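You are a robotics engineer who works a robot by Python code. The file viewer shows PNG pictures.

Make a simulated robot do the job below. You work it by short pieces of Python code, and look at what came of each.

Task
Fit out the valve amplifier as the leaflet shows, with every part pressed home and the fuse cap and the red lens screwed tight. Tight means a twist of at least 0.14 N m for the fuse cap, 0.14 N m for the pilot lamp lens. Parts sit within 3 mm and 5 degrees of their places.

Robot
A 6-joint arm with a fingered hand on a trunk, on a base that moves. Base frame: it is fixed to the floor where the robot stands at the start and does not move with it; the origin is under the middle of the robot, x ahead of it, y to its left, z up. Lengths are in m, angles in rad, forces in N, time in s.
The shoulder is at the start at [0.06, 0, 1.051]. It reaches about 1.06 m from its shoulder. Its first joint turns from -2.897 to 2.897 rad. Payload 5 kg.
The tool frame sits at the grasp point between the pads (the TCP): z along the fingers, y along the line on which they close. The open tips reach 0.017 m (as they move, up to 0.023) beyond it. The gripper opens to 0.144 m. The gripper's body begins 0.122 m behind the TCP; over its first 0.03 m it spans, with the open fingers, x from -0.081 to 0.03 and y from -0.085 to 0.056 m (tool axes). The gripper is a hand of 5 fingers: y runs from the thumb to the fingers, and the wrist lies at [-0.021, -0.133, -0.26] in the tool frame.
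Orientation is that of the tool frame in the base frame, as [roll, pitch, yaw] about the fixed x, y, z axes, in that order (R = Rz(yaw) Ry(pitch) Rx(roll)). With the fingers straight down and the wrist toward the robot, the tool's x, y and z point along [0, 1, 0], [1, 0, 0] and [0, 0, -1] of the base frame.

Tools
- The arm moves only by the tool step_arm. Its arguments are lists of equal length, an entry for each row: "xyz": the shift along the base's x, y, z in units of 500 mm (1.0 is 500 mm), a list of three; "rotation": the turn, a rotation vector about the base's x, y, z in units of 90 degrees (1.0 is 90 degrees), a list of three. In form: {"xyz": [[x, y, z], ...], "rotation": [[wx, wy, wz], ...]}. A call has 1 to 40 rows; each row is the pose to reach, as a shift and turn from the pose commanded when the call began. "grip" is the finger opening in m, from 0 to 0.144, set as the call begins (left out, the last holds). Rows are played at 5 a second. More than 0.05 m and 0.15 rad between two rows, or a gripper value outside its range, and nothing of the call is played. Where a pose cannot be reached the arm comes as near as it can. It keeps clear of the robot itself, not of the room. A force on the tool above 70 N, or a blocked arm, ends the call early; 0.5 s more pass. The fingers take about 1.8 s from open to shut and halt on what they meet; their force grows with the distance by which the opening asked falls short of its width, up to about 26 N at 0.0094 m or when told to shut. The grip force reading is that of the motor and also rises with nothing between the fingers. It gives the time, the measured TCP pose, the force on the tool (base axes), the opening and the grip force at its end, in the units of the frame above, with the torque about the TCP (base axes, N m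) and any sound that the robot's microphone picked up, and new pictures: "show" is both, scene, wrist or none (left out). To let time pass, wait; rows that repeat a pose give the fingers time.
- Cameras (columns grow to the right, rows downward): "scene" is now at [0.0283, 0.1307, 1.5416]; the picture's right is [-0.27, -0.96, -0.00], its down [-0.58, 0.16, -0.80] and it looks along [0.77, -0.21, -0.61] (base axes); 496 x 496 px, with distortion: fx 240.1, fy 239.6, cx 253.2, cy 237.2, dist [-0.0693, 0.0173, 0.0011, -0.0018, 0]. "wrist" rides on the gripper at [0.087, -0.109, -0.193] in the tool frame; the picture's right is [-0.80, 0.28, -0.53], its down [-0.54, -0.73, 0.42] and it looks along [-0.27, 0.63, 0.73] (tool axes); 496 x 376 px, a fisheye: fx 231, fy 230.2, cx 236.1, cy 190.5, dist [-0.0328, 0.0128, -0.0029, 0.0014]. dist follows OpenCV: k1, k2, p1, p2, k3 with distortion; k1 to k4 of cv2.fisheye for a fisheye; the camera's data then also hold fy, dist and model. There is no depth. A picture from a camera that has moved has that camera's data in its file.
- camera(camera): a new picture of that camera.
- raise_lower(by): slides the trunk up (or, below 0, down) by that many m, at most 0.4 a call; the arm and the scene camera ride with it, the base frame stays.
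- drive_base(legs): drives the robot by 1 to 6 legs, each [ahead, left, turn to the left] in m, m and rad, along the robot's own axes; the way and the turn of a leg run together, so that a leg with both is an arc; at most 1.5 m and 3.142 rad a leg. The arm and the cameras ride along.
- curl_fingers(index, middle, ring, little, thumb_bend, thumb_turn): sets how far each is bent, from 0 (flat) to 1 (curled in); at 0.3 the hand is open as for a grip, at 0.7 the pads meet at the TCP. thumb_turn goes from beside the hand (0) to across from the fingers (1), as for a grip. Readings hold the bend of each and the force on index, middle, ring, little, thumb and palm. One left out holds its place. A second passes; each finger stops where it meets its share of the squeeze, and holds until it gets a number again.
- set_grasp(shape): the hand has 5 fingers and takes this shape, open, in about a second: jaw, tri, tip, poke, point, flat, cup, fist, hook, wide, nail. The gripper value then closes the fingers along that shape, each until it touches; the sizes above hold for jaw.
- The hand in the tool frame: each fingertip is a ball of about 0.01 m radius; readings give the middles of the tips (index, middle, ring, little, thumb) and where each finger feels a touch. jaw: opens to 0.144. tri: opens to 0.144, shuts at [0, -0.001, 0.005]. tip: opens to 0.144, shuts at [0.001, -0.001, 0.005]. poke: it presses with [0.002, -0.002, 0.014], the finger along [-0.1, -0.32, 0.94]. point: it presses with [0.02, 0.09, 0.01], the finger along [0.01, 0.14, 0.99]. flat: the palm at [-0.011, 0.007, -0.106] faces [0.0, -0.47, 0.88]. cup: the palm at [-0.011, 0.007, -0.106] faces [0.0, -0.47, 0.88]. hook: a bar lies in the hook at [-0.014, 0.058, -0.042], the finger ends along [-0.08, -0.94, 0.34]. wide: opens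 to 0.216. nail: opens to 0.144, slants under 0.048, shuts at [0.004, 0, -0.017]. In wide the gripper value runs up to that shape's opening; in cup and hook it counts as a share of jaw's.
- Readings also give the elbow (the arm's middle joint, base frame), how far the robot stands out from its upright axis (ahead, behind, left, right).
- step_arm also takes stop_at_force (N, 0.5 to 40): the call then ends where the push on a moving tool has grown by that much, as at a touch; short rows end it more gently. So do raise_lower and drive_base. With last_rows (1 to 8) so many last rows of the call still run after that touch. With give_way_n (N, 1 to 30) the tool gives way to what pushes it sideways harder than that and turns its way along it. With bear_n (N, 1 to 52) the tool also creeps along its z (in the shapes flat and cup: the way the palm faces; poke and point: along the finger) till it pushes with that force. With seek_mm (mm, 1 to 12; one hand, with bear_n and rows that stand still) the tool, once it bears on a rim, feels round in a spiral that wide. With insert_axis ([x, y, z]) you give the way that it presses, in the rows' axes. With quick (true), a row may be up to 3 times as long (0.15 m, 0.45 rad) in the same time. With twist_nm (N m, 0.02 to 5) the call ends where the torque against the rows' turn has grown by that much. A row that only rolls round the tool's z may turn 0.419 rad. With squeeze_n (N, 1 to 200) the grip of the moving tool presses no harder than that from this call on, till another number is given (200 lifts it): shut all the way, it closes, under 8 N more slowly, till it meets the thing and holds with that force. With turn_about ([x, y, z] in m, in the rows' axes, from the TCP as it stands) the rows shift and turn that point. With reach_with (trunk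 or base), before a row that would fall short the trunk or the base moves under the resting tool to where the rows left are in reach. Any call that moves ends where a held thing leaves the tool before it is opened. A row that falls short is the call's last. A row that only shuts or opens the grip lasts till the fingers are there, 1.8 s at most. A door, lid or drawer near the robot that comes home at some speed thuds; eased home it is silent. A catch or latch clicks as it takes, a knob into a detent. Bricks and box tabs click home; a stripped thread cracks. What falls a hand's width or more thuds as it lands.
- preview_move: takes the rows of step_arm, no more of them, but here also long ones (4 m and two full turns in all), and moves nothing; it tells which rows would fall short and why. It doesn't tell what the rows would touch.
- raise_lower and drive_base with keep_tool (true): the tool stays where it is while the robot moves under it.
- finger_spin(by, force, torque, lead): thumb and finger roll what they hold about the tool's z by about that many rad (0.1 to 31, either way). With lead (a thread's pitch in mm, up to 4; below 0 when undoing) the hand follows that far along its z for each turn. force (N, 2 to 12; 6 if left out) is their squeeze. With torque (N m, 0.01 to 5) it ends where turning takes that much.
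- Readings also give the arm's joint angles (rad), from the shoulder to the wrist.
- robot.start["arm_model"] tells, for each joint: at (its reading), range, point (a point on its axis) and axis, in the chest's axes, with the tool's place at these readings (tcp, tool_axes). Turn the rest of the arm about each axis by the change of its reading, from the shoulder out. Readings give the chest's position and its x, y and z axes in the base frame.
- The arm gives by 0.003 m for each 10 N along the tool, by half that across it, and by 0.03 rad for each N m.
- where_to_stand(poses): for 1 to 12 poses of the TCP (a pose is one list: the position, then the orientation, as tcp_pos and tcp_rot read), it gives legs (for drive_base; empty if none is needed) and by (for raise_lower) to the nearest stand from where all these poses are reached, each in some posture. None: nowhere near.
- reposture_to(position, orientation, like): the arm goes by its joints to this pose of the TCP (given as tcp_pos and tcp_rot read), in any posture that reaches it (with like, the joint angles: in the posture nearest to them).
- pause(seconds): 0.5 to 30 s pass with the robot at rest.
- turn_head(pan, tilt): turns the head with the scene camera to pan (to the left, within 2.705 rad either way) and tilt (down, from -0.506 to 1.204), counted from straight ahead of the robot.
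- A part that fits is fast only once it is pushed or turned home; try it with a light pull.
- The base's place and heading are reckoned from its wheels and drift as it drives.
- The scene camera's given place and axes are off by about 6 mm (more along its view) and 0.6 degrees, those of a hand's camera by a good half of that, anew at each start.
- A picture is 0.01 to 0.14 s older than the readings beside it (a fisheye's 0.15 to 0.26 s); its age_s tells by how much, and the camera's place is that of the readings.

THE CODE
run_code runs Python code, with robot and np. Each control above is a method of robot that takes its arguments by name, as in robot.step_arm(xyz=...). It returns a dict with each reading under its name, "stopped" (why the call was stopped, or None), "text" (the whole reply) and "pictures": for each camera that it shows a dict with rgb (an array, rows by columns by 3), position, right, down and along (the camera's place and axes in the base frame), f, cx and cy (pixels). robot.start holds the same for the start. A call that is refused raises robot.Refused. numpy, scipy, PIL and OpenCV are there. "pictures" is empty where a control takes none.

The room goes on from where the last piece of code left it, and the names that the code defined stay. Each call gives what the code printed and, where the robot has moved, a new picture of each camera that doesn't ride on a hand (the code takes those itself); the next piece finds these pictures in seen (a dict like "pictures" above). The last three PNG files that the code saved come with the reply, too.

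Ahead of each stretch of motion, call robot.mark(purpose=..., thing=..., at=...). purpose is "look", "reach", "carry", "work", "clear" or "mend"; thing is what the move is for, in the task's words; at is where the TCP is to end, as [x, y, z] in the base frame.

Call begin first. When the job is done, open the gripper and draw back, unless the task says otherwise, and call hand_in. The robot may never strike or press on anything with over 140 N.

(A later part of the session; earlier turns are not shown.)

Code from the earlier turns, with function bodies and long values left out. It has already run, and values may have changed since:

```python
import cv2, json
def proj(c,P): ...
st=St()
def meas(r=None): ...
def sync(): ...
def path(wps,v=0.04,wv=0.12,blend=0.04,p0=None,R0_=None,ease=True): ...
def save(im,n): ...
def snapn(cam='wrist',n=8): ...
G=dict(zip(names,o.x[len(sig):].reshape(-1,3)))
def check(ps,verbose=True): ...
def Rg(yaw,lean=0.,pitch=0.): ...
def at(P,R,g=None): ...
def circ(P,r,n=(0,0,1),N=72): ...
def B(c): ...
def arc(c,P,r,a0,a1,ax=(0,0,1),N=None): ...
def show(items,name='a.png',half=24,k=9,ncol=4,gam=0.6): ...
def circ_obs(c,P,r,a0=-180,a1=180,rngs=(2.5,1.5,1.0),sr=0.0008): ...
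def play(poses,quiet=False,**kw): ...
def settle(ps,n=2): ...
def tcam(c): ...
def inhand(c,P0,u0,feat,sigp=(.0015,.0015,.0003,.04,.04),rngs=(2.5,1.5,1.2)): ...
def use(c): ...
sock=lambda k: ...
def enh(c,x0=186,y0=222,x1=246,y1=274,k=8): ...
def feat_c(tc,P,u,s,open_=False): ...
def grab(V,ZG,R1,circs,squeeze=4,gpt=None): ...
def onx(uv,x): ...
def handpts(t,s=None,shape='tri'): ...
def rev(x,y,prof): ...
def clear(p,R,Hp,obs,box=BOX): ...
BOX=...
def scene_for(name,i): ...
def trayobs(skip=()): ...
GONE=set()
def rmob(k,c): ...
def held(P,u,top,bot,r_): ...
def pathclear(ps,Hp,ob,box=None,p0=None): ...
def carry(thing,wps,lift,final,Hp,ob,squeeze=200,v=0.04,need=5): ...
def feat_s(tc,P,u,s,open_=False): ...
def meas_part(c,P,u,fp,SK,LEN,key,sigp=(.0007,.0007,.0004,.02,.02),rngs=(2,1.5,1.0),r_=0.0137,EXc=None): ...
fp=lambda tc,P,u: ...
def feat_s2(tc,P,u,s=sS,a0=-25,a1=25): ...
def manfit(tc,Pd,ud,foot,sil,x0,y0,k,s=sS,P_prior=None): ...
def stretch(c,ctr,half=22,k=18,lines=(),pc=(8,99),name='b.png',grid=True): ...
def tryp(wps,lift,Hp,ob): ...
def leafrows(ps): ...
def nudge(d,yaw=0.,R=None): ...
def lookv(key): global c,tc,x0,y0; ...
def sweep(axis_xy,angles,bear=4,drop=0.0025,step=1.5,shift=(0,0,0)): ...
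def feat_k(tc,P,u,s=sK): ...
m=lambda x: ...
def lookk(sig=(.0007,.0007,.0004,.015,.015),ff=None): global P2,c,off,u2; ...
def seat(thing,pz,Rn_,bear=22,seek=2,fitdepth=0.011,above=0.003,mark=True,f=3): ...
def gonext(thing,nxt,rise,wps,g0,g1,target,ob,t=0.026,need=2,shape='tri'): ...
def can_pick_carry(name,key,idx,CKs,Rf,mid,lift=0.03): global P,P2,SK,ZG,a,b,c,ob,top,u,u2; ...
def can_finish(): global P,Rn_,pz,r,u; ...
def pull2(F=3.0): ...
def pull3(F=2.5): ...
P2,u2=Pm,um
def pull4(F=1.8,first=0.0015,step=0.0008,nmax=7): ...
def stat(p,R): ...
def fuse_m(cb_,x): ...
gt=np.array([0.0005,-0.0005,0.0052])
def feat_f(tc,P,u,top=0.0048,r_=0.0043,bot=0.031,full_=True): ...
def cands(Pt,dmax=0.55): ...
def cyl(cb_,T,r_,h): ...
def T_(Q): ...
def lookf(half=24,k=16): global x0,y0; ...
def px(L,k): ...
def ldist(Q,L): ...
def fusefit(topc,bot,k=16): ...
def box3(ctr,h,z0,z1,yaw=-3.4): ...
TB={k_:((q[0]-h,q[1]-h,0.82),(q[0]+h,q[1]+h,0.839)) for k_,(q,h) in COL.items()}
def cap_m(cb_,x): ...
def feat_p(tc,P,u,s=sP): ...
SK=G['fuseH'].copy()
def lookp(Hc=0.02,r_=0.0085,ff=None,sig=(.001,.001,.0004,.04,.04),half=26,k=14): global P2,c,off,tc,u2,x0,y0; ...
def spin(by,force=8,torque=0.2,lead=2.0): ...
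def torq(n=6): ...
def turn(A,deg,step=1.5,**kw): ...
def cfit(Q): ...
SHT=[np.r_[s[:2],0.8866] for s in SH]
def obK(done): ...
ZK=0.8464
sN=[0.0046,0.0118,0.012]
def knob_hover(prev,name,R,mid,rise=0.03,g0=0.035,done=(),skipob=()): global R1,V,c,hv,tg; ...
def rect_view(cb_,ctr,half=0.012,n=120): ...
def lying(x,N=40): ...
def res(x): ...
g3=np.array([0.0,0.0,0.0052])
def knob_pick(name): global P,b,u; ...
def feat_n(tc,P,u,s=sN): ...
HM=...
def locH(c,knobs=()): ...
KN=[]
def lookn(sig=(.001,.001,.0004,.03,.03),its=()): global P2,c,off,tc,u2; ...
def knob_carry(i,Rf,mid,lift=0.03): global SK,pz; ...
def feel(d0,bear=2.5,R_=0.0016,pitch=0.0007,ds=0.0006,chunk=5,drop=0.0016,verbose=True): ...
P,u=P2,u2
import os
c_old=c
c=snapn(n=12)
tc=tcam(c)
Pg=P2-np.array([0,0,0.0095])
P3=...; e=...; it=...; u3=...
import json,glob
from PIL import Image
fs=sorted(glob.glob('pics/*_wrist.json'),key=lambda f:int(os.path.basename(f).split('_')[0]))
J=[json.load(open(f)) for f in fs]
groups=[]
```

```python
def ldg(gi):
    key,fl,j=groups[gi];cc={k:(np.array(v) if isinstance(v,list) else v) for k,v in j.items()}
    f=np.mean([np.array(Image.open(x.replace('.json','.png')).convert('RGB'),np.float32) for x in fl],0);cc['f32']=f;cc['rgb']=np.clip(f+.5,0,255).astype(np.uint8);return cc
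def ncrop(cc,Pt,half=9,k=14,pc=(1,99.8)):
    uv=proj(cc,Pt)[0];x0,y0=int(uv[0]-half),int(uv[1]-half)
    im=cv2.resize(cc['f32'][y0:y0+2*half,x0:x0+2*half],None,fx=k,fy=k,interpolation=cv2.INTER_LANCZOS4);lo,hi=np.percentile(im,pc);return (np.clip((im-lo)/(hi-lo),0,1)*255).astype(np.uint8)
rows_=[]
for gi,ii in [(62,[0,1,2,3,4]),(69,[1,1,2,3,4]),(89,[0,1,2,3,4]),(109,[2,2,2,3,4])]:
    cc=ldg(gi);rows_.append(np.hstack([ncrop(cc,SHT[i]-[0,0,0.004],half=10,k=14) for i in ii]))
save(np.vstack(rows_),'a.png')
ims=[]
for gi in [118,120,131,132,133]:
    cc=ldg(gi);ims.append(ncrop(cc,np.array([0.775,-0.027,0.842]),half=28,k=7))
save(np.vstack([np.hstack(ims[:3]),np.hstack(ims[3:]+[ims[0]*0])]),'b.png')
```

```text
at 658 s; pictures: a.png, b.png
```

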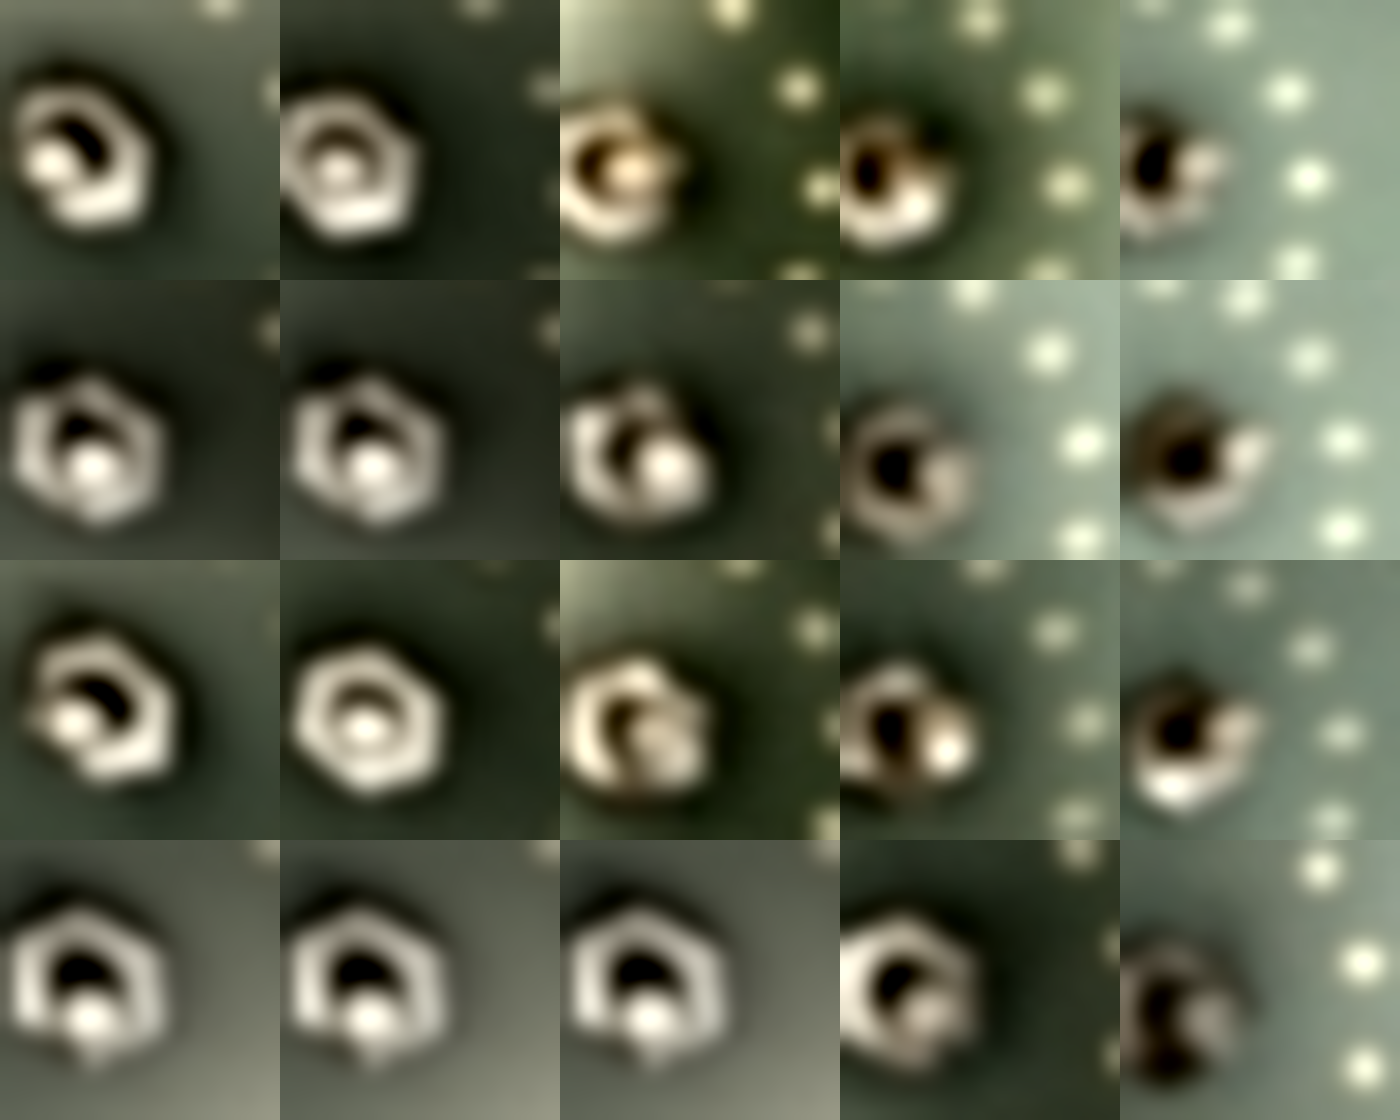

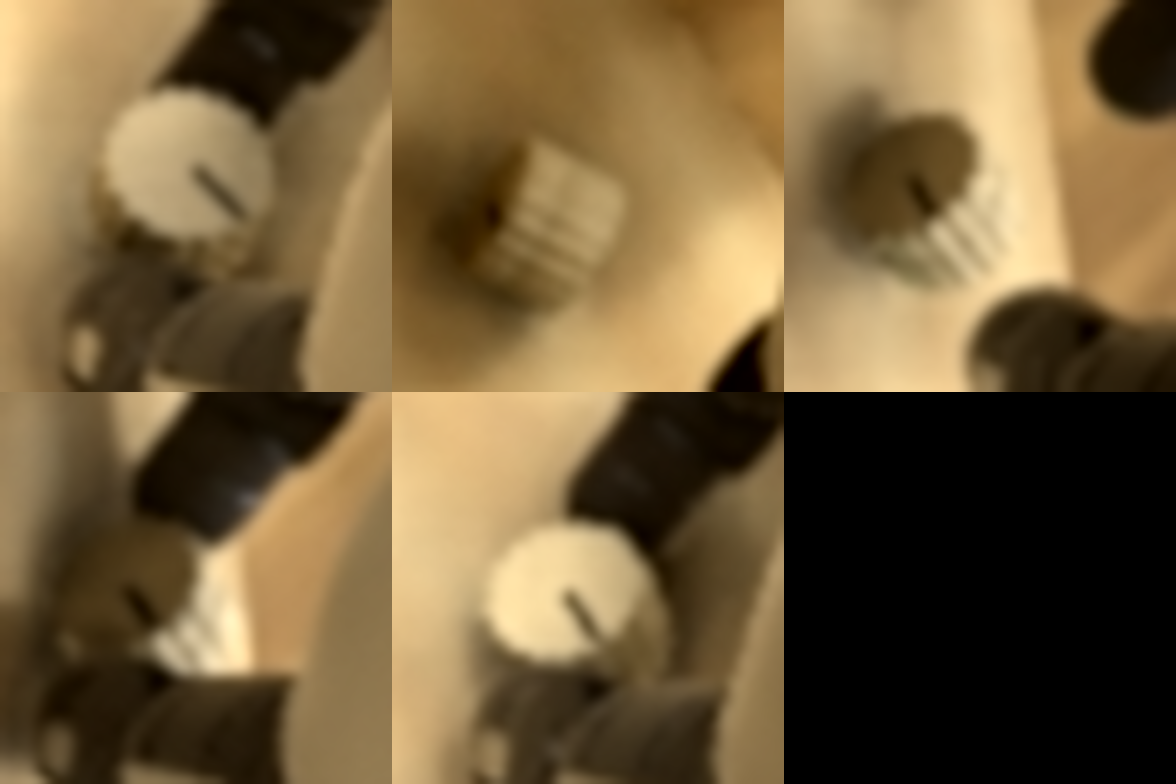

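```python
def pl(a,b):
    for i in range(a,b):
        L=st.log[i];print(i,L['time_s'],L['tcp_pos'],np.degrees(L['tcp_rot']).round(1),L['force'],L.get('the tool went since the first touch'),L.get('heard'),str(L['stopped'])[:70])
pl(14,19);pl(26,30);pl(34,38);pl(45,49);pl(53,57);pl(63,68);pl(73,97)
```

```text
14 41.1 [0.9611, -0.2535, 0.9514] [-179.9    0.    62.8] [0.1, -0.3, -0.5] None None None
15 43.1 [0.9664, -0.2565, 0.9393] [-179.9    0.    62.8] [0.3, 0.0, 1.7] None None stopped in row 8: the force on the tool changed by as much as was aske
16 59.3 [0.9673, -0.2533, 0.9294] [-177.8    1.2   67.2] [0.4, 0.6, 1.0] [0.0015, 0.004, -0.0075] None stopped in row 3: it sank and bears again, or is held from two sides; 
17 63.4 [0.9658, -0.2533, 0.9273] [-179.7   -1.6   67.3] [0.2, 3.1, 4.1] None snap stopped in row 17: the force on the tool changed by as much as was ask
18 64.3 [0.9654, -0.2537, 0.9277] [-179.3   -1.5   66.9] [1.5, 3.4, -1.4] None None None
26 85.1 [0.9599, -0.3247, 0.9622] [179.    1.4  69.2] [0.0, 0.3, 0.0] None None None
27 86.8 [0.9606, -0.3237, 0.9619] [179.2   1.   69.1] [0.0, 0.0, 0.7] None None stopped in row 6: the force on the tool changed by as much as was aske
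28 91.0 [0.9612, -0.3235, 0.9504] [-179.3    1.3   72.2] [-0.8, 0.3, 3.6] [0.0006, -0.0003, -0.0108] snap stopped in row 3: it sank and bears again, or is held from two sides; 
29 91.8 [0.9609, -0.3235, 0.9508] [-179.3    1.3   72.2] [-0.5, -0.7, -3.6] None None None
34 108.7 [0.9584, -0.3906, 0.9678] [179.9  -0.2  70.7] [-0.3, 1.0, 0.2] None None None
35 110.8 [0.9579, -0.3883, 0.9563] [179.5   0.3  70.9] [-0.5, 0.5, 0.6] None None stopped in row 8: the force on the tool changed by as much as was aske
36 114.2 [0.9577, -0.3899, 0.9476] [-179.7    0.6   72.4] [-1.4, 0.6, 2.9] [0.0012, 0.0003, -0.0078] snap stopped in row 3: it sank and bears again, or is held from two sides; 
37 115.1 [0.9576, -0.3903, 0.948] [-179.6    0.6   72.4] [-0.8, 0.4, -4.5] None None None
45 150.6 [0.8855, -0.1628, 0.9422] [-177.7   -7.   -17.3] [-0.4, -0.6, -0.9] None None None
46 152.3 [0.8841, -0.163, 0.9443] [-178.2   -6.   -17.2] [-0.7, -0.3, -0.3] None None stopped in row 6: the force on the tool changed by as much as was aske
47 156.1 [0.8857, -0.1673, 0.933] [-178.6   -5.3  -18.3] [0.9, 0.4, 2.8] [0.0009, -0.0017, -0.0107] snap stopped in row 3: it sank and bears again, or is held from two sides; 
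48 157.0 [0.8852, -0.1673, 0.9335] [-178.6   -5.   -18.4] [0.3, 0.4, -5.1] None None None
53 173.9 [0.8856, -0.2224, 0.9519] [-179.9    0.1   61.3] [-0.2, -0.3, -1.1] None None None
54 175.9 [0.8863, -0.2183, 0.944] [-179.    -0.7   59.6] [-0.5, 0.0, 1.0] None None stopped in row 7: the force on the tool changed by as much as was aske
55 179.2 [0.8879, -0.2195, 0.9333] [-177.9    0.2   58.9] [-3.2, -1.3, 2.3] [0.0019, 0.0001, -0.0071] snap stopped in row 3: it sank and bears again, or is held from two sides; 
56 180.3 [0.8879, -0.2196, 0.9338] [-177.9    0.3   59. ] [-1.8, -1.0, -4.2] None None None
63 212.6 [0.8939, -0.2865, 0.9401] [174.5  -7.9  37.5] [-0.5, 1.6, 4.8] [0.0007, -0.0007, 0.0002] None None
64 213.7 [0.8914, -0.2887, 0.9415] [175.   -5.9  37.4] [-0.6, 0.2, -0.5] None None None
65 215.7 [0.891, -0.2868, 0.9372] [175.9  -5.7  34.9] [0.5, -0.7, -0.4] None None stopped in row 7: the force on the tool changed by as much as was aske
66 219.6 [0.8913, -0.2885, 0.9282] [177.3  -5.8  33.4] [-3.6, -1.2, 5.0] [0.0, -0.0008, -0.0076] snap stopped in row 3: it sank and bears again, or is held from two sides; 
67 220.5 [0.8914, -0.2884, 0.9284] [177.6  -5.8  33.4] [-2.4, -1.0, -0.3] None None None
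73 236.3 [0.8891, -0.3438, 0.9456] [174.7  -6.9  24.8] [-0.3, -0.2, 0.0] None None None
74 237.4 [0.8892, -0.3417, 0.9428] [174.9  -3.3  26.6] [0.0, -0.5, -0.4] None None None
75 239.0 [0.8906, -0.3418, 0.9394] [174.8  -2.5  26.6] [0.1, -0.1, 0.4] None None stopped in row 5: the force on the tool changed by as much as was aske
76 246.3 [0.8902, -0.3401, 0.9273] [172.9  -2.1  31.1] [-2.4, -0.6, 4.4] [-0.0001, 0.0004, -0.0109] snap stopped in row 3: it sank and bears again, or is held from two sides; 
77 247.3 [0.8916, -0.3409, 0.9281] [173.1  -1.9  31.1] [-2.6, -0.7, -5.7] None None None
78 250.3 [0.8913, -0.3402, 0.9863] [173.1  -1.9  31.1] [-0.3, -0.6, 1.1] None None None
79 254.4 [0.742, 0.0377, 0.9264] [173.8  -5.4 133.8] [-0.3, -0.2, 0.3] None None None
80 255.9 [0.7424, 0.0359, 0.8837] [173.6  -4.9 134.4] [0.4, 0.1, 0.1] None None None
81 257.6 [0.7424, 0.036, 0.8839] [173.6  -4.9 134.4] [0.1, 0.3, 1.1] None None None
82 262.4 [0.8862, -0.4041, 0.9442] [174.8  -3.3  45.2] [0.1, -0.8, -0.5] None None None
83 264.2 [0.8888, -0.4027, 0.9401] [175.8  -3.8  48.1] [0.2, -0.3, 1.7] None None stopped in row 6: the force on the tool changed by as much as was aske
84 281.1 [0.8887, -0.4025, 0.9397] [175.6  -3.7  48.1] [-0.1, -2.3, 5.0] [-0.0006, 0.0001, -0.0001] None None
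85 282.1 [0.8863, -0.3993, 0.9418] [176.5  -4.   45. ] [-0.2, -0.8, -0.7] None None None
86 283.0 [0.886, -0.4011, 0.9397] [176.5  -4.   45. ] [0.2, 0.1, -0.2] None None None
87 284.5 [0.8848, -0.4026, 0.9392] [176.5  -4.   45. ] [-1.3, 0.4, 0.9] None None stopped in row 5: the force on the tool changed by as much as was aske
88 301.3 [0.8871, -0.4028, 0.9372] [176.3  -3.8  44.9] [-0.5, -1.8, 5.4] [0.0007, 0.0002, -0.0006] None None
89 302.2 [0.8868, -0.4025, 0.9372] [176.2  -3.7  48.6] [0.9, -1.3, 3.7] None None None
90 303.3 [0.8866, -0.4029, 0.9374] [176.5  -4.   52.6] [0.5, -1.8, 3.3] None None None
91 304.4 [0.886, -0.402, 0.9387] [176.3  -3.8  46. ] [0.9, -0.9, 3.5] None None None
92 305.1 [0.8869, -0.4007, 0.9379] [176.2  -4.   42. ] [-1.1, -2.1, 4.0] None None None
93 306.2 [0.8874, -0.4014, 0.934] [176.5  -4.   39.7] [-1.4, -0.8, 6.8] None None None
94 307.6 [0.8869, -0.4028, 0.9271] [176.1  -4.4  39.8] [-3.8, 0.0, 21.2] None snap None
95 308.5 [0.8869, -0.4027, 0.9275] [176.5  -4.1  39.7] [-3.5, -2.1, 10.4] None None None
96 309.5 [0.8868, -0.4019, 0.9281] [176.6  -3.9  39.7] [1.1, -1.7, -3.6] None None None
at 658 s; pictures: none, as the robot has not moved
```

```python
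robot.mark(purpose='mend',thing='knob',at=[0.826,-0.211,0.9015])
sync()
r=play([(st.p+[0,0,0.002],st.R),(st.p+[0,0,0.004],st.R)]+[(st.p+[0,0,0.0055],st.R)]*3,grip=0.0125)
print(r['fingertips'],r['touch'])
c=snapn(n=12);locH(c,KN);use(c);tc=tcam(c)
P3,u3,e,it=inhand(c,P3,u3,lambda tc,P,u:[arc(tc,P+sN[0]*u,sN[1],-300,60,u),arc(tc,P-sN[2]*u,sN[1],-60,5,u)],sigp=(.002,.002,.003,.08,.08),rngs=(3,2,1))
print(P3,u3,e,st.p+st.R@(P3-sN[2]*u3),st.R@u3)
show([it,(tc,P+[0,0,0.0],[])],half=30,k=8,ncol=3,gam=0.9)
```

```text
stopped: None | time_s=659.9 tcp_pos=[0.8259, -0.2099, 0.8899] tcp_rot=[3.104, -0.045, 0.553] force=[-3.5, 1.2, 16.5] mean force=[-2.77, 1.41, 16.15] wrist_torque=[0.21, 0.07, 0.04] width=0.0141 gripper_force=9.5 finger forces=[5.1, 5.7, 0.0, 0.0, 19.2, 0.0]
    touch : [[0.0087, 0.0096, 0.0055], [-0.0081, 0.0088, 0.0054], None, None, [0.0023, -0.0171, 0.0101]]
[[0.013, 0.0152, 0.0055], [-0.012, 0.0141, 0.0057], [-0.036, -0.0072, -0.0908], [-0.0521, -0.0089, -0.0983], [-0.0012, -0.0197, 0.0027]] [[0.0087, 0.0096, 0.0055], [-0.0081, 0.0088, 0.0054], None, None, [0.0023, -0.0171, 0.0101]]
locH 1 res 0.06 0.06 [-0.0007 -0.0006  0.0003 -0.0006  0.0006 -0.0004]
[ 0.0041 -0.0004 -0.0104] [ 0.1252  0.0817 -0.9888] [0.0003 0.0005 0.0008 0.0133 0.0126] [ 0.8261 -0.208   0.8895] [0.0935 0.0046 0.9956]
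at 660 s; pictures: scene, a.png
```

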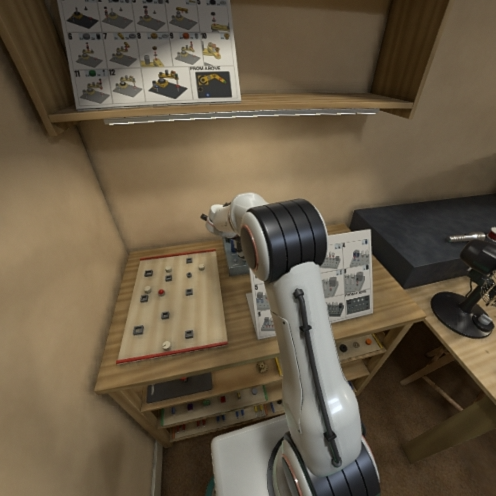

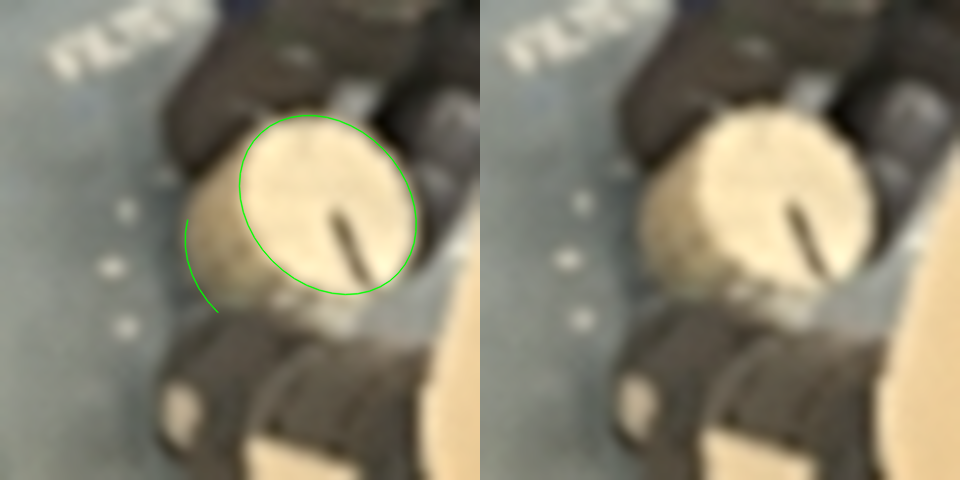

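```python
print({k:(np.round(a,3),np.round(b,3)) for k,(a,b) in BOX.items()});print(TB if not isinstance(TB,dict) else list(TB))
print(GONE,g3,gt)
for xy in [(0.775,-0.028),(0.78,0.06),(0.72,0.07),(0.70,0.09),(0.66,0.07),(0.60,0.07)]:
    for yaw in (-120,-110,-100,40,53,62):
        p_,R_=at([*xy,ZK-sN[0]+0.0003],Rg(yaw,2,2),g3)
        print(xy,yaw,stat(p_,R_),[round(x*1e3,1) if not isinstance(x,str) else x for x in clear(p_,R_,handpts(0.02,0.024),trayobs(),{k:v for k,v in BOX.items() if k!='tray'})])
```

```text
{'trR': (array([ 0.94 , -0.498,  0.87 ]), array([ 0.972, -0.431,  0.942])), 'buR': (array([ 0.926, -0.49 ,  0.87 ]), array([ 0.985, -0.439,  0.934])), 'trL': (array([ 0.951, -0.206,  0.87 ]), array([ 0.983, -0.139,  0.942])), 'buL': (array([ 0.937, -0.198,  0.87 ]), array([ 0.995, -0.147,  0.934]))}
['pB', 'pA', 'rectC', 'cA', 'cB', 'sA', 'sB', 'sC', 'rail']
{'svC', 'svA', 'canC2', 'fcap', 'knB', 'canA', 'fuse', 'canB', 'svB'} [0.     0.     0.0052] [ 0.0005 -0.0005  0.0052]
(0.775, -0.028) -120 (149, 117, np.float64(0.0), array([-1.21,  2.22,  1.74])) [np.float64(47.8), 'knC']
(0.775, -0.028) -110 (156, 132, np.float64(0.0), array([-1.17,  2.03,  1.75])) [np.float64(54.1), 'knC']
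(0.775, -0.028) -100 (152, 132, np.float64(0.0), array([-1.15,  1.85,  1.75])) [np.float64(59.7), 'knC']
(0.775, -0.028) 40 (-20, 205, np.float64(0.0), array([ 0.85,  0.58, -1.6 ])) [np.float64(23.8), 'knC']
(0.775, -0.028) 53 (-7, 201, np.float64(0.0), array([ 0.74,  0.8 , -1.8 ])) [np.float64(30.2), 'knC']
(0.775, -0.028) 62 (7, 198, np.float64(0.0), array([ 0.65,  0.95, -1.93])) [np.float64(35.8), 'knC']
(0.78, 0.06) -120 (177, 48, np.float64(4.8), array([-1.72,  2.86,  1.2 ])) [np.float64(36.5), 'lens']
(0.78, 0.06) -110 (196, 44, np.float64(0.0), array([-1.33,  2.34,  1.58])) [np.float64(31.2), 'lens']
(0.78, 0.06) -100 (210, 43, np.float64(0.0), array([-1.23,  2.09,  1.64])) [np.float64(27.0), 'lens']
(0.78, 0.06) 40 (48, 201, np.float64(0.0), array([ 0.8 ,  0.48, -1.38])) [np.float64(37.2), 'lens']
(0.78, 0.06) 53 (40, 197, np.float64(0.0), array([ 0.75,  0.7 , -1.63])) [np.float64(30.8), 'lens']
(0.78, 0.06) 62 (38, 195, np.float64(0.0), array([ 0.67,  0.85, -1.77])) [np.float64(27.1), 'lens']
(0.72, 0.07) -120 (213, 41, np.float64(0.0), array([-1.17,  2.29,  1.85])) [np.float64(25.0), 'lens']
(0.72, 0.07) -110 (209, 36, np.float64(0.0), array([-1.14,  2.12,  1.84])) [np.float64(26.7), 'lens']
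(0.72, 0.07) -100 (205, 36, np.float64(0.0), array([-1.13,  1.96,  1.83])) [np.float64(30.2), 'lens']
(0.72, 0.07) 40 (53, 194, np.float64(0.0), array([ 0.96,  0.4 , -1.47])) [np.float64(25.4), 'lens']
(0.72, 0.07) 53 (36, 189, np.float64(0.0), array([ 0.87,  0.62, -1.7 ])) [np.float64(25.7), 'lens']
(0.72, 0.07) 62 (33, 187, np.float64(0.0), array([ 0.79,  0.76, -1.83])) [np.float64(22.4), 'lens']
(0.7, 0.09) -120 (226, 22, np.float64(0.0), array([-1.14,  2.27,  1.9 ])) [np.float64(29.4), 'lens']
(0.7, 0.09) -110 (221, 17, np.float64(0.0), array([-1.12,  2.12,  1.88])) [np.float64(34.1), 'lens']
(0.7, 0.09) -100 (217, 17, np.float64(0.0), array([-1.11,  1.97,  1.86])) [np.float64(39.5), 'lens']
(0.7, 0.09) 40 (77, 175, np.float64(0.0), array([ 1.  ,  0.35, -1.45])) [np.float64(22.2), 'lens']
(0.7, 0.09) 53 (55, 170, np.float64(0.0), array([ 0.92,  0.57, -1.69])) [np.float64(19.8), 'lens']
(0.7, 0.09) 62 (48, 168, np.float64(0.0), array([ 0.83,  0.72, -1.82])) [np.float64(20.3), 'lens']
(0.66, 0.07) -120 (196, 44, np.float64(0.0), array([-1.02,  2.1 ,  2.05])) [np.float64(65.5), 'knA']
(0.66, 0.07) -110 (193, 39, np.float64(0.0), array([-1.04,  1.98,  2.  ])) [np.float64(69.1), 'knA']
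(0.66, 0.07) -100 (188, 39, np.float64(0.0), array([-1.05,  1.85,  1.97])) [np.float64(73.6), 'knA']
(0.66, 0.07) 40 (72, 197, np.float64(0.0), array([ 1.14,  0.34, -1.61])) [np.float64(61.2), 'lens']
(0.66, 0.07) 53 (45, 192, np.float64(0.0), array([ 1.  ,  0.56, -1.8 ])) [np.float64(60.4), 'lens']
(0.66, 0.07) 62 (31, 190, np.float64(0.0), array([ 0.89,  0.7 , -1.91])) [np.float64(61.8), 'lens']
(0.6, 0.07) -120 (182, 47, np.float64(0.0), array([-0.92,  1.97,  2.19])) [np.float64(47.3), 'knA']
(0.6, 0.07) -110 (184, 42, np.float64(0.0), array([-0.95,  1.88,  2.13])) [np.float64(46.2), 'knA']
(0.6, 0.07) -100 (182, 42, np.float64(0.0), array([-0.99,  1.78,  2.08])) [np.float64(40.3), 'knA']
(0.6, 0.07) 40 (105, 200, np.float64(0.0), array([ 1.33,  0.3 , -1.74])) [np.float64(47.7), 'knA']
(0.6, 0.07) 53 (76, 195, np.float64(0.0), array([ 1.13,  0.51, -1.88])) [np.float64(42.4), 'knA']
(0.6, 0.07) 62 (57, 193, np.float64(0.0), array([ 1.  ,  0.65, -1.98])) [np.float64(38.9), 'knA']
at 660 s; pictures: none, as the robot has not moved
```

```python
print({k:(np.round(a,3).tolist(),np.round(b,3).tolist()) for k,(a,b) in TB.items()})
TBX=dict(BOX);TBX.update(TB)
def cl(xy,yaw,t=0.024,shape='tri',skip=(),z=None,lean=2,pitch=2):
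    p_,R_=at([*xy[:2],ZK-sN[0]+0.0003 if z is None else z],Rg(yaw,lean,pitch),g3);d,k=clear(p_,R_,handpts(t-0.004,t,shape),trayobs(skip),TBX);return round(d*1e3,1),k
for xy in [(0.775,0.06),(0.75,0.06),(0.72,0.07),(0.70,0.07),(0.68,0.07),(0.66,0.07),(0.72,0.05)]:
    print(xy,[cl(xy,y_) for y_ in(-110,53)])
for k in('knA','knC','knD','knE'):
    print(k,G[k],[(y_,)+cl(G[k],y_,skip=(k,)) for y_ in(-120,-110,-100,-80,-60,-40,-20,0,20,30,40,50,60)])
```

```text
{'pB': ([0.867, 0.178, 0.82], [0.897, 0.208, 0.839]), 'pA': ([0.608, 0.193, 0.82], [0.638, 0.223, 0.839]), 'rectC': ([0.737, 0.187, 0.82], [0.764, 0.214, 0.839]), 'cA': ([0.648, 0.11, 0.82], [0.673, 0.135, 0.839]), 'cB': ([0.822, 0.1, 0.82], [0.847, 0.125, 0.839]), 'sA': ([0.557, 0.037, 0.82], [0.58, 0.06, 0.839]), 'sB': ([0.731, 0.027, 0.82], [0.754, 0.05, 0.839]), 'sC': ([0.906, 0.016, 0.82], [0.929, 0.039, 0.839]), 'rail': ([0.49, -0.07, 0.82], [0.525, 0.27, 0.836])}
(0.775, 0.06) [(np.float64(-5.6), 'sB'), (np.float64(-3.2), 'sB')]
(0.75, 0.06) [(np.float64(-6.4), 'sB'), (np.float64(-7.0), 'sB')]
(0.72, 0.07) [(np.float64(-1.9), 'sB'), (np.float64(15.4), 'sB')]
(0.7, 0.07) [(np.float64(17.5), 'sB'), (np.float64(21.4), 'sB')]
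(0.68, 0.07) [(np.float64(12.5), 'cA'), (np.float64(10.0), 'cA')]
(0.66, 0.07) [(np.float64(5.1), 'cA'), (np.float64(5.4), 'cA')]
(0.72, 0.05) [(np.float64(-1.9), 'sB'), (np.float64(0.3), 'sB')]
knA [0.5429 0.117  0.8466] [(-120, np.float64(-3.4), 'rail'), (-110, np.float64(-3.4), 'rail'), (-100, np.float64(-3.0), 'rail'), (-80, np.float64(1.7), 'rail'), (-60, np.float64(-1.7), 'rail'), (-40, np.float64(-4.0), 'rail'), (-20, np.float64(-4.0), 'rail'), (0, np.float64(-4.0), 'rail'), (20, np.float64(-4.0), 'rail'), (30, np.float64(-4.0), 'rail'), (40, np.float64(-4.0), 'rail'), (50, np.float64(-3.6), 'rail'), (60, np.float64(-1.7), 'rail')]
knC [ 0.8604 -0.0193  0.8454] [(-120, np.float64(21.8), 'sC'), (-110, np.float64(26.3), 'sC'), (-100, np.float64(31.2), 'sC'), (-80, np.float64(40.9), 'sC'), (-60, np.float64(44.0), 'sC'), (-40, np.float64(36.0), 'sC'), (-20, np.float64(28.0), 'sC'), (0, np.float64(19.9), 'sC'), (20, np.float64(16.3), 'sC'), (30, np.float64(17.9), 'sC'), (40, np.float64(15.3), 'sC'), (50, np.float64(12.2), 'sC'), (60, np.float64(11.9), 'sC')]
knD [0.7902 0.1896 0.8464] [(-120, np.float64(1.3), 'rectC'), (-110, np.float64(4.4), 'lens'), (-100, np.float64(2.5), 'lens'), (-80, np.float64(6.0), 'lens'), (-60, np.float64(3.2), 'rectC'), (-40, np.float64(-2.4), 'rectC'), (-20, np.float64(-5.8), 'rectC'), (0, np.float64(-6.7), 'rectC'), (20, np.float64(-3.0), 'rectC'), (30, np.float64(0.8), 'rectC'), (40, np.float64(4.8), 'rectC'), (50, np.float64(7.7), 'lens'), (60, np.float64(6.4), 'lens')]
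knE [0.8832 0.1136 0.8459] [(-120, np.float64(4.8), 'cB'), (-110, np.float64(8.3), 'cB'), (-100, np.float64(12.1), 'cB'), (-80, np.float64(19.9), 'cB'), (-60, np.float64(15.6), 'cB'), (-40, np.float64(7.1), 'cB'), (-20, np.float64(2.1), 'cB'), (0, np.float64(0.8), 'cB'), (20, np.float64(2.2), 'cB'), (30, np.float64(3.9), 'cB'), (40, np.float64(6.8), 'cB'), (50, np.float64(10.8), 'cB'), (60, np.float64(15.2), 'cB')]
at 660 s; pictures: none, as the robot has not moved
```

```python
robot.mark(purpose='mend',thing='knob',at=[0.695,0.07,0.847])
sync();p0=st.p.copy()
r=play([(p0+[0,0,z_],st.R) for z_ in(0.002,0.004,0.006,0.009,0.013,0.018,0.023,0.027,0.029,0.029,0.029)])
print(r['fingertips'],r['touch'])
c=snapn(n=12);use(c);tc=tcam(c)
P3,u3,e,it=inhand(c,np.array([0.0028,0.0015,-0.007]),np.array([0.17,0.11,-0.98]),lambda tc,P,u:[arc(tc,P+sN[0]*u,sN[1],-300,60,u),arc(tc,P-sN[2]*u,sN[1],-60,5,u)],sigp=(.002,.002,.003,.08,.08),rngs=(3,2,1))
print(P3,u3,e,P3-sN[2]*u3,st.R@u3)
show([it,(tc,P+[0,0,0.0],[])],half=30,k=8,ncol=3,gam=0.9)
```

```text
stopped: None | time_s=662.6 tcp_pos=[0.8246, -0.2108, 0.911] tcp_rot=[3.103, -0.037, 0.553] force=[0.1, 0.5, -0.9] mean force=[0.24, 0.13, -0.21] wrist_torque=[-0.03, -0.02, 0.02] width=0.0141 gripper_force=4.2 finger forces=[2.2, 2.3, 0.1, 0.0, 3.3, 0.0]
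    touch : [[0.0092, 0.0103, 0.0046], [-0.0084, 0.009, 0.0051], None, None, [-0.0005, -0.0118, 0.004]]
[[0.013, 0.0152, 0.0055], [-0.012, 0.0141, 0.0057], [-0.0347, -0.008, -0.0884], [-0.0523, -0.0099, -0.0965], [-0.0007, -0.0204, 0.0041]] [[0.0092, 0.0103, 0.0046], [-0.0084, 0.009, 0.0051], None, None, [-0.0005, -0.0118, 0.004]]
[ 0.0027  0.0003 -0.0069] [ 0.0915  0.0468 -0.9954] [0.0004 0.0006 0.0009 0.0151 0.015 ] [ 0.0016 -0.0002  0.005 ] [0.0509 0.0214 0.9992]
at 663 s; pictures: scene, a.png
```

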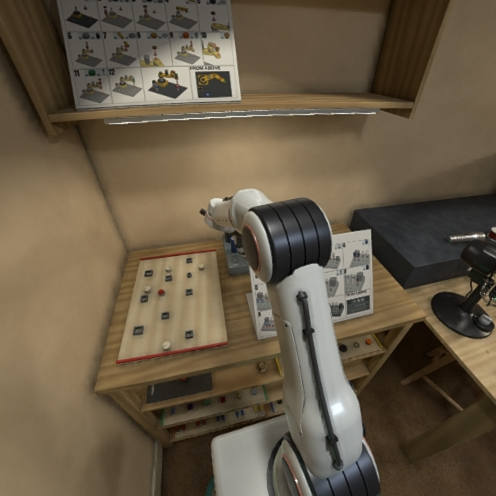

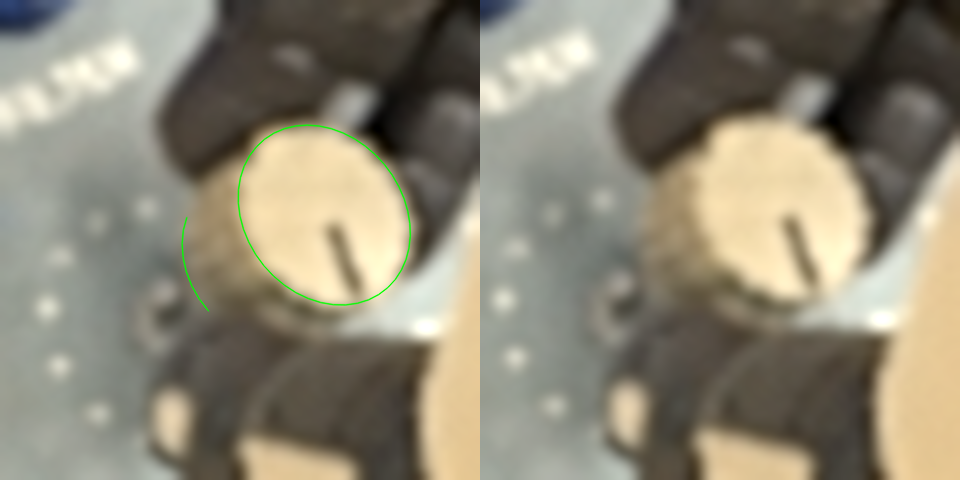

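```python
KB=np.array([0.695,0.07,ZK]);Rs=Rg(-110,1,0)
tg=at([*KB[:2],ZK-sN[0]+0.0006],Rs,g3)
ps=settle(path([(np.array([0.805,-0.14,0.92]),Rg(-66,2,2)),(np.array([0.705,0.055,0.89]),Rg(-108,1,0)),(tg[0]+[0,0,0.02],Rs)],v=0.03,wv=0.09,blend=0.025),0)
ps+=settle(path([tg],p0=ps[-1][0],R0_=Rs,v=0.007),2)
o=obK([]);o.update(trayobs());print(pathclear(ps,handpts(0.0165,0.022),o,TBX));assert check(ps)
r=play(ps);print(r['fingertips'],r['touch'])
c=snapn(n=8);use(c);tc=tcam(c)
P3,u3,e,it=inhand(c,P3,u3,lambda tc,P,u:[arc(tc,P+sN[0]*u,sN[1],-300,60,u),arc(tc,P-sN[2]*u,sN[1],-60,5,u)],sigp=(.002,.002,.003,.08,.08),rngs=(3,2,1))
print(P3,u3,e,st.p+st.R@(P3-sN[2]*u3),st.R@u3,st.p)
show([it,(tc,P+[0,0,0.0],[])],half=30,k=8,ncol=3,gam=0.9)
```

```text
(np.float64(5.8), 'c2', 0)
n=21 leaf 0.057 wall 0.048 shelf 0.173 ikerr 0.0000 dqmax 0.10 qend [-0.58  0.84  0.    1.19 -1.05  2.01  1.92] ['every row is in reach']
stopped: None | time_s=667.1 tcp_pos=[0.6951, 0.0693, 0.8475] tcp_rot=[-3.14, -0.017, -0.344] force=[0.7, 0.4, 0.5] mean force=[-0.02, 0.05, 0.01] wrist_torque=[0.01, -0.03, 0.02] width=0.014 gripper_force=3.9 finger forces=[2.2, 2.1, 0.0, 0.1, 3.5, 0.0]
    touch : [[0.0092, 0.0094, 0.0054], [-0.008, 0.0089, 0.0046], None, None, [-0.0016, -0.0122, 0.0038]]
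[[0.013, 0.0152, 0.0055], [-0.0127, 0.0136, 0.0051], [-0.0359, -0.008, -0.0881], [-0.053, -0.0089, -0.0964], [-0.0007, -0.0204, 0.0041]] [[0.0092, 0.0094, 0.0054], [-0.008, 0.0089, 0.0046], None, None, [-0.0016, -0.0122, 0.0038]]
[ 0.0035 -0.0007 -0.0089] [ 0.1152  0.0635 -0.992 ] [0.0003 0.0005 0.0008 0.0141 0.0131] [0.6972 0.0707 0.8447] [ 0.0702 -0.0938  0.9938] [0.6947 0.0701 0.8477]
at 667 s; pictures: scene, a.png
```

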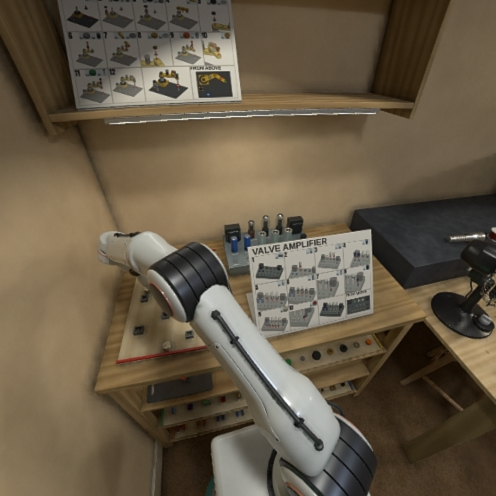

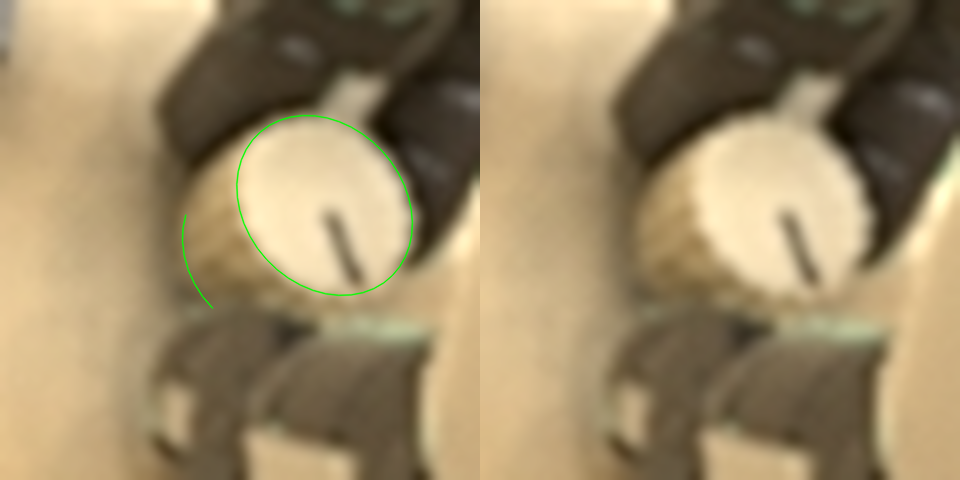

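```python
r=play([(st.p-[0,0,0.0012],st.R)]*3,grip=0.0168);print(r['fingertips'],r['touch'])
c=snapn(n=8);use(c);tc=tcam(c)
V=KB.copy();uv,rr,it=circ_obs(c,V,0.0118,a0=-270,a1=20);print(it[1],rr)
show([it,(tc,P+[0,0,0.0],[])],half=30,k=8,ncol=3,gam=0.9)
s=snapn('scene',n=40)
im=cv2.resize(s['f32'][225:345,240:380],None,fx=10,fy=10,interpolation=cv2.INTER_LANCZOS4);lo,hi=np.percentile(im,(1,99.5));save((np.clip((im-lo)/(hi-lo),0,1)*255).astype(np.uint8),'s.png')
```

```text
stopped: None | time_s=667.8 tcp_pos=[0.6946, 0.0699, 0.8468] tcp_rot=[-3.14, -0.017, -0.344] force=[-0.6, 0.6, -0.2] mean force=[0.57, -0.06, -0.03] wrist_torque=[-0.01, -0.02, 0.02] width=0.0151 gripper_force=0.1 finger forces=[0.2, 0.4, 0.0, 0.1, 0.2, 0.0]
    touch : [None, [-0.0082, 0.0082, 0.0049], None, None, None]
[[0.0131, 0.016, 0.0057], [-0.0126, 0.0151, 0.0053], [-0.0354, -0.0082, -0.088], [-0.053, -0.0089, -0.0964], [-0.0009, -0.0221, 0.0041]] [None, [-0.0082, 0.0082, 0.0049], None, None, None]
[0.6965 0.0677 0.8464] 0.011241844707405229
at 668 s; pictures: scene, a.png, s.png
```

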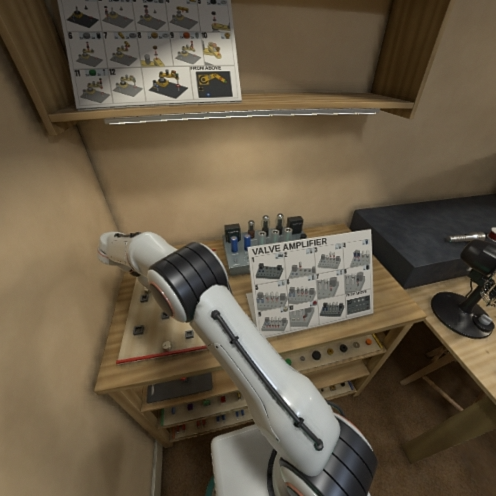

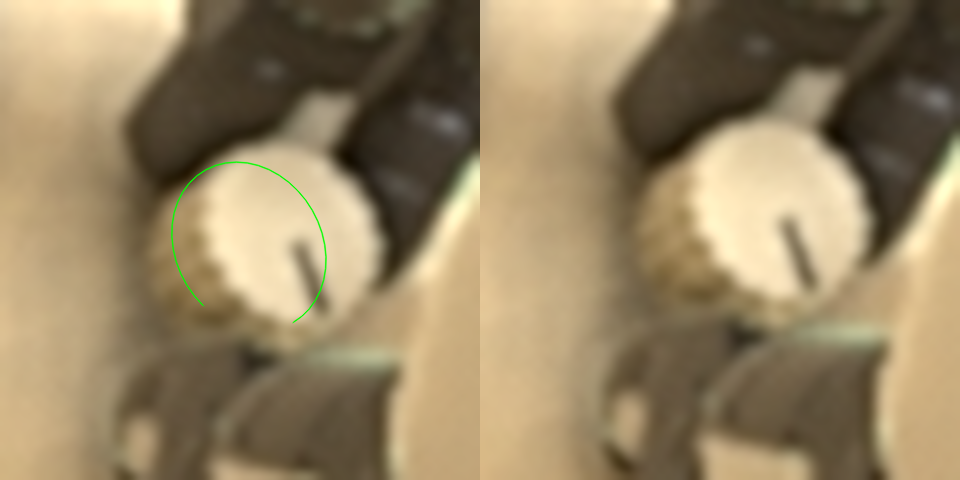

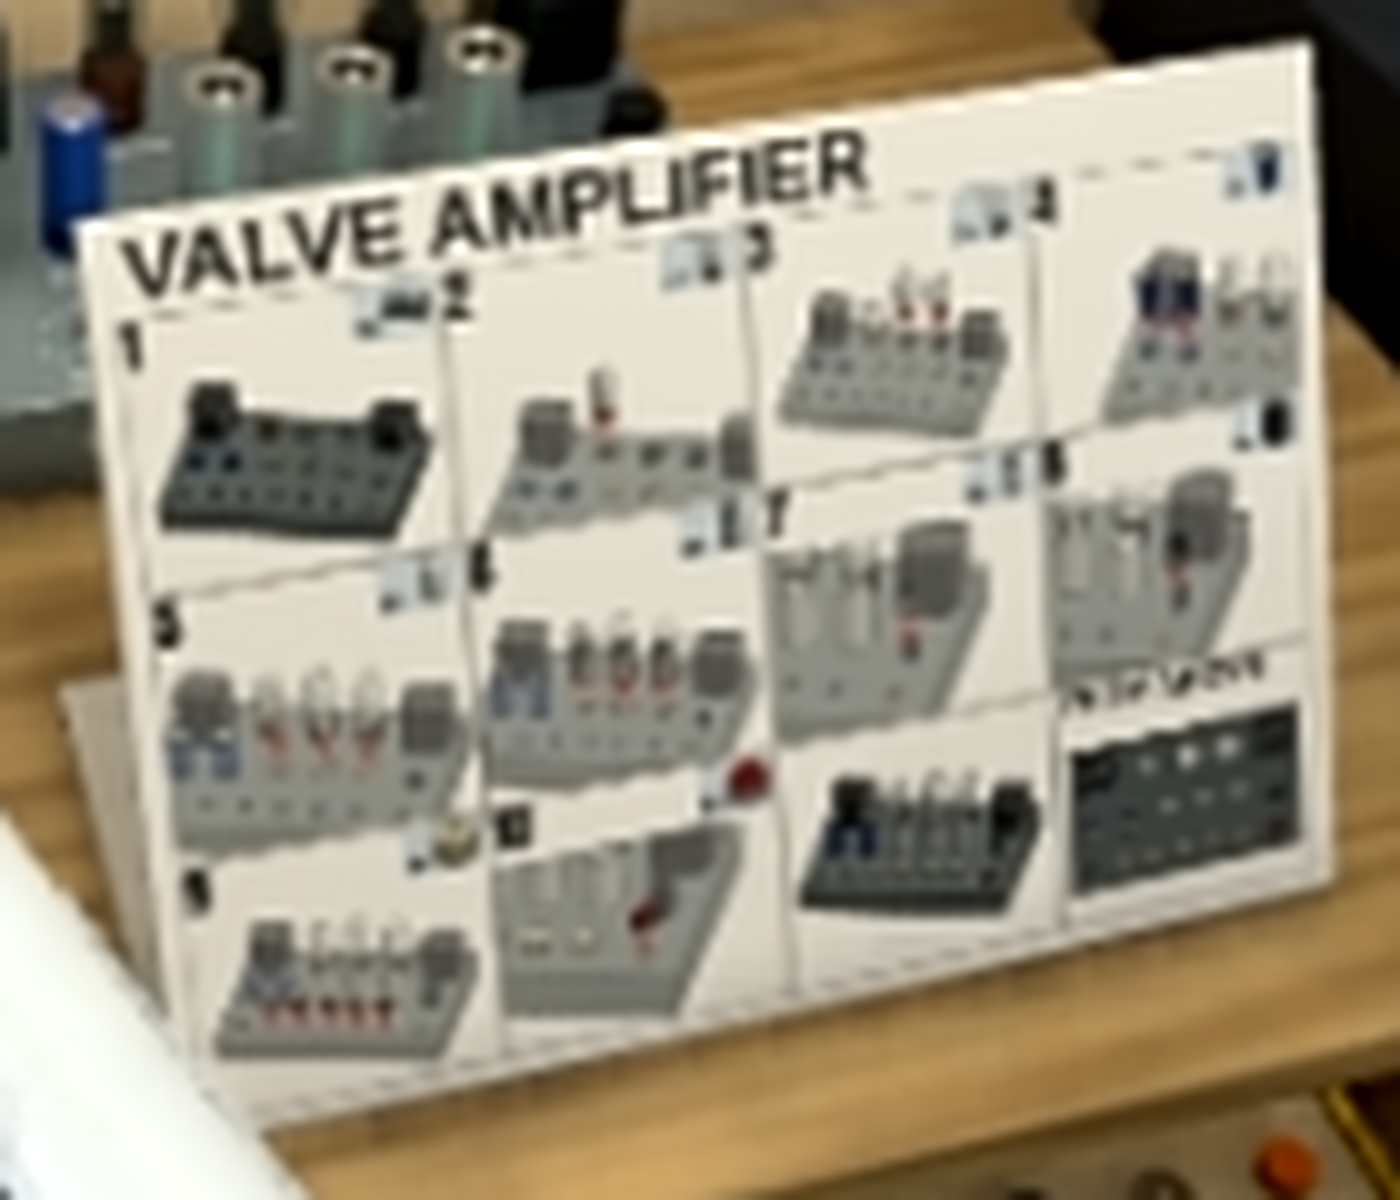

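```python
r=play([(st.p,st.R)]*3,grip=0.0199);print(r['fingertips'],r['touch'])
c=snapn(n=8);use(c);tc=tcam(c)
V=KB.copy();uv,rr,it=circ_obs(c,V,0.0118,a0=-270,a1=20);print(it[1],rr)
show([it,(tc,P+[0,0,0.0],[])],half=30,k=8,ncol=3,gam=0.9)
```

```text
stopped: None | time_s=668.8 tcp_pos=[0.6946, 0.07, 0.847] tcp_rot=[-3.14, -0.017, -0.344] force=[0.4, -0.1, -0.4] mean force=[-0.1, -0.05, -0.07] wrist_torque=[0.03, 0.01, -0.02] width=0.0196 gripper_force=0.1 finger forces=[0.1, 0.0, 0.0, 0.1, 0.1, 0.0]
Traceback (most recent call last):
  File "code221", line 1, in <module>
    r=play([(st.p,st.R)]*3,grip=0.0199);print(r['fingertips'],r['touch'])
                                                              ~^^^^^^^^^
KeyError: 'touch'
at 669 s; pictures: scene
```

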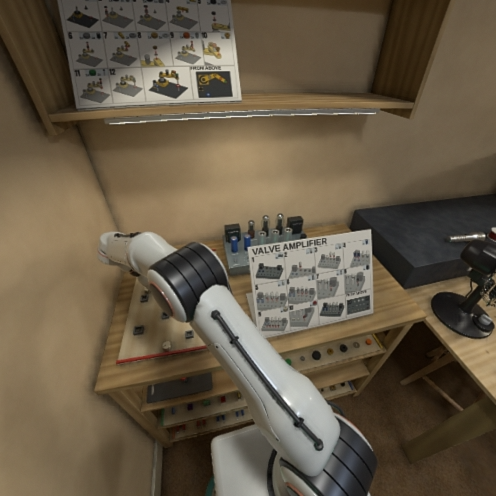

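```python
def pointer(cb_,ctr,r0=0.003,r1=0.0095,span=0.0012):
    """direction (deg from +x) of the dark line on a level knob top; also refines the centre across the line"""
    im=cb_['f32'].mean(2).astype(np.float32);rs=np.linspace(r0,r1,14);best=[]
    an=np.arange(0,360,1.)
    def val(a,o):
        d=np.array([np.cos(np.radians(a)),np.sin(np.radians(a)),0]);n=np.array([-d[1],d[0],0])
        def s_(k):
            uv=proj(cb_,ctr+rs[:,None]*d+n*(o+k)).astype(np.float32);return cv2.remap(im,uv[None,:,0],uv[None,:,1],cv2.INTER_CUBIC)[0]
        m=s_(0);return np.mean((np.minimum(s_(0.002),s_(-0.002))-m)/(m+10))
    v0=np.array([val(a,0) for a in an]);a0=an[v0.argmax()]
    g=[(val(a,o),a,o) for a in np.arange(a0-14,a0+14.1,0.5) for o in np.linspace(-span,span,13)];b_=max(g)
    return a0,b_[1],round(b_[2]*1e3,1),round(float(b_[0]),2)
c=snapn(n=10);use(c);tc=tcam(c)
V=KB.copy();uv,rr,it=circ_obs(c,V,0.0118,a0=-270,a1=20);print(it[1],rr,pointer(B(c),np.r_[it[1][:2],ZK]))
show([it,(tc,P+[0,0,0.0],[])],half=30,k=8,ncol=3,gam=0.9)
```

```text
[0.6945 0.0676 0.8464] 0.012599319001795289 (np.float64(117.0), np.float64(115.5), np.float64(0.2), 0.46)
at 669 s; pictures: a.png
```

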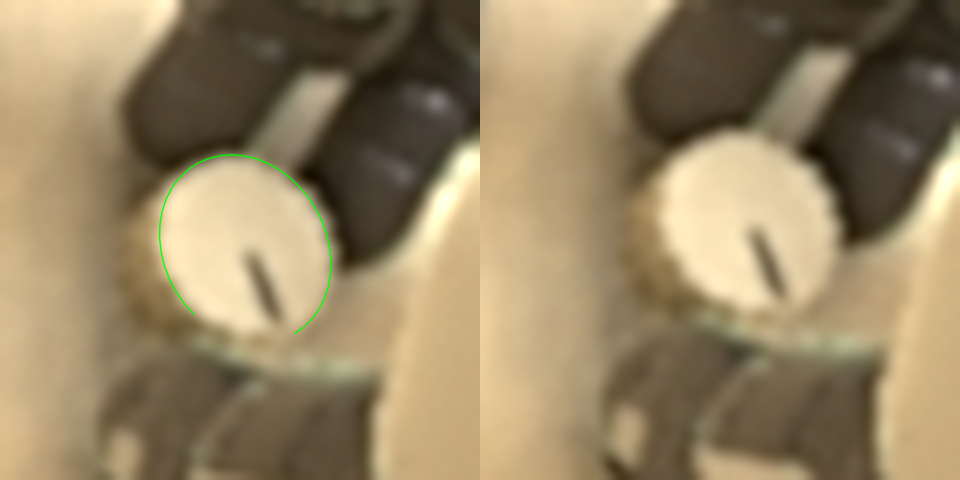

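```python
print(st.r['fingertips'])
its=[]
for z_,u0 in[(0.0046,np.array([0,0,-1.])),(-0.005,np.array([0.3,0,-0.95]))]:
    P0=np.array([0.002,0,z_])
    Pq,uq,e,it=inhand(c,P0,u0,lambda tc,P,u:[arc(tc,P+sN[0]*u,sN[1],-300,60,u),arc(tc,P-sN[2]*u,sN[1],-70,5,u)],sigp=(.004,.004,.006,.2,.2),rngs=(4,3,2,1))
    print(Pq,uq,e,st.p+st.R@(Pq-sN[2]*uq),st.R@uq);its.append(it)
show(its+[(tc,P+[0,0,0.0],[])],half=30,k=8,ncol=3,gam=1.3)
```

```text
[[0.0133, 0.0185, 0.0064], [-0.0138, 0.0182, 0.0051], [-0.0354, -0.0084, -0.0866], [-0.0518, -0.0106, -0.0946], [-0.001, -0.0232, 0.0045]]
[ 0.0026  0.0004 -0.0002] [ 0.1906  0.002  -0.9817] [0.0004 0.0005 0.0009 0.0167 0.0169] [0.6948 0.0701 0.8351] [ 0.1623 -0.0621  0.9848]
[ 0.0029 -0.     -0.0008] [ 0.1956  0.0066 -0.9768] [0.0004 0.0006 0.001  0.0165 0.0174] [0.6951 0.0704 0.8358] [ 0.1655 -0.0681  0.98  ]
at 669 s; pictures: a.png
```

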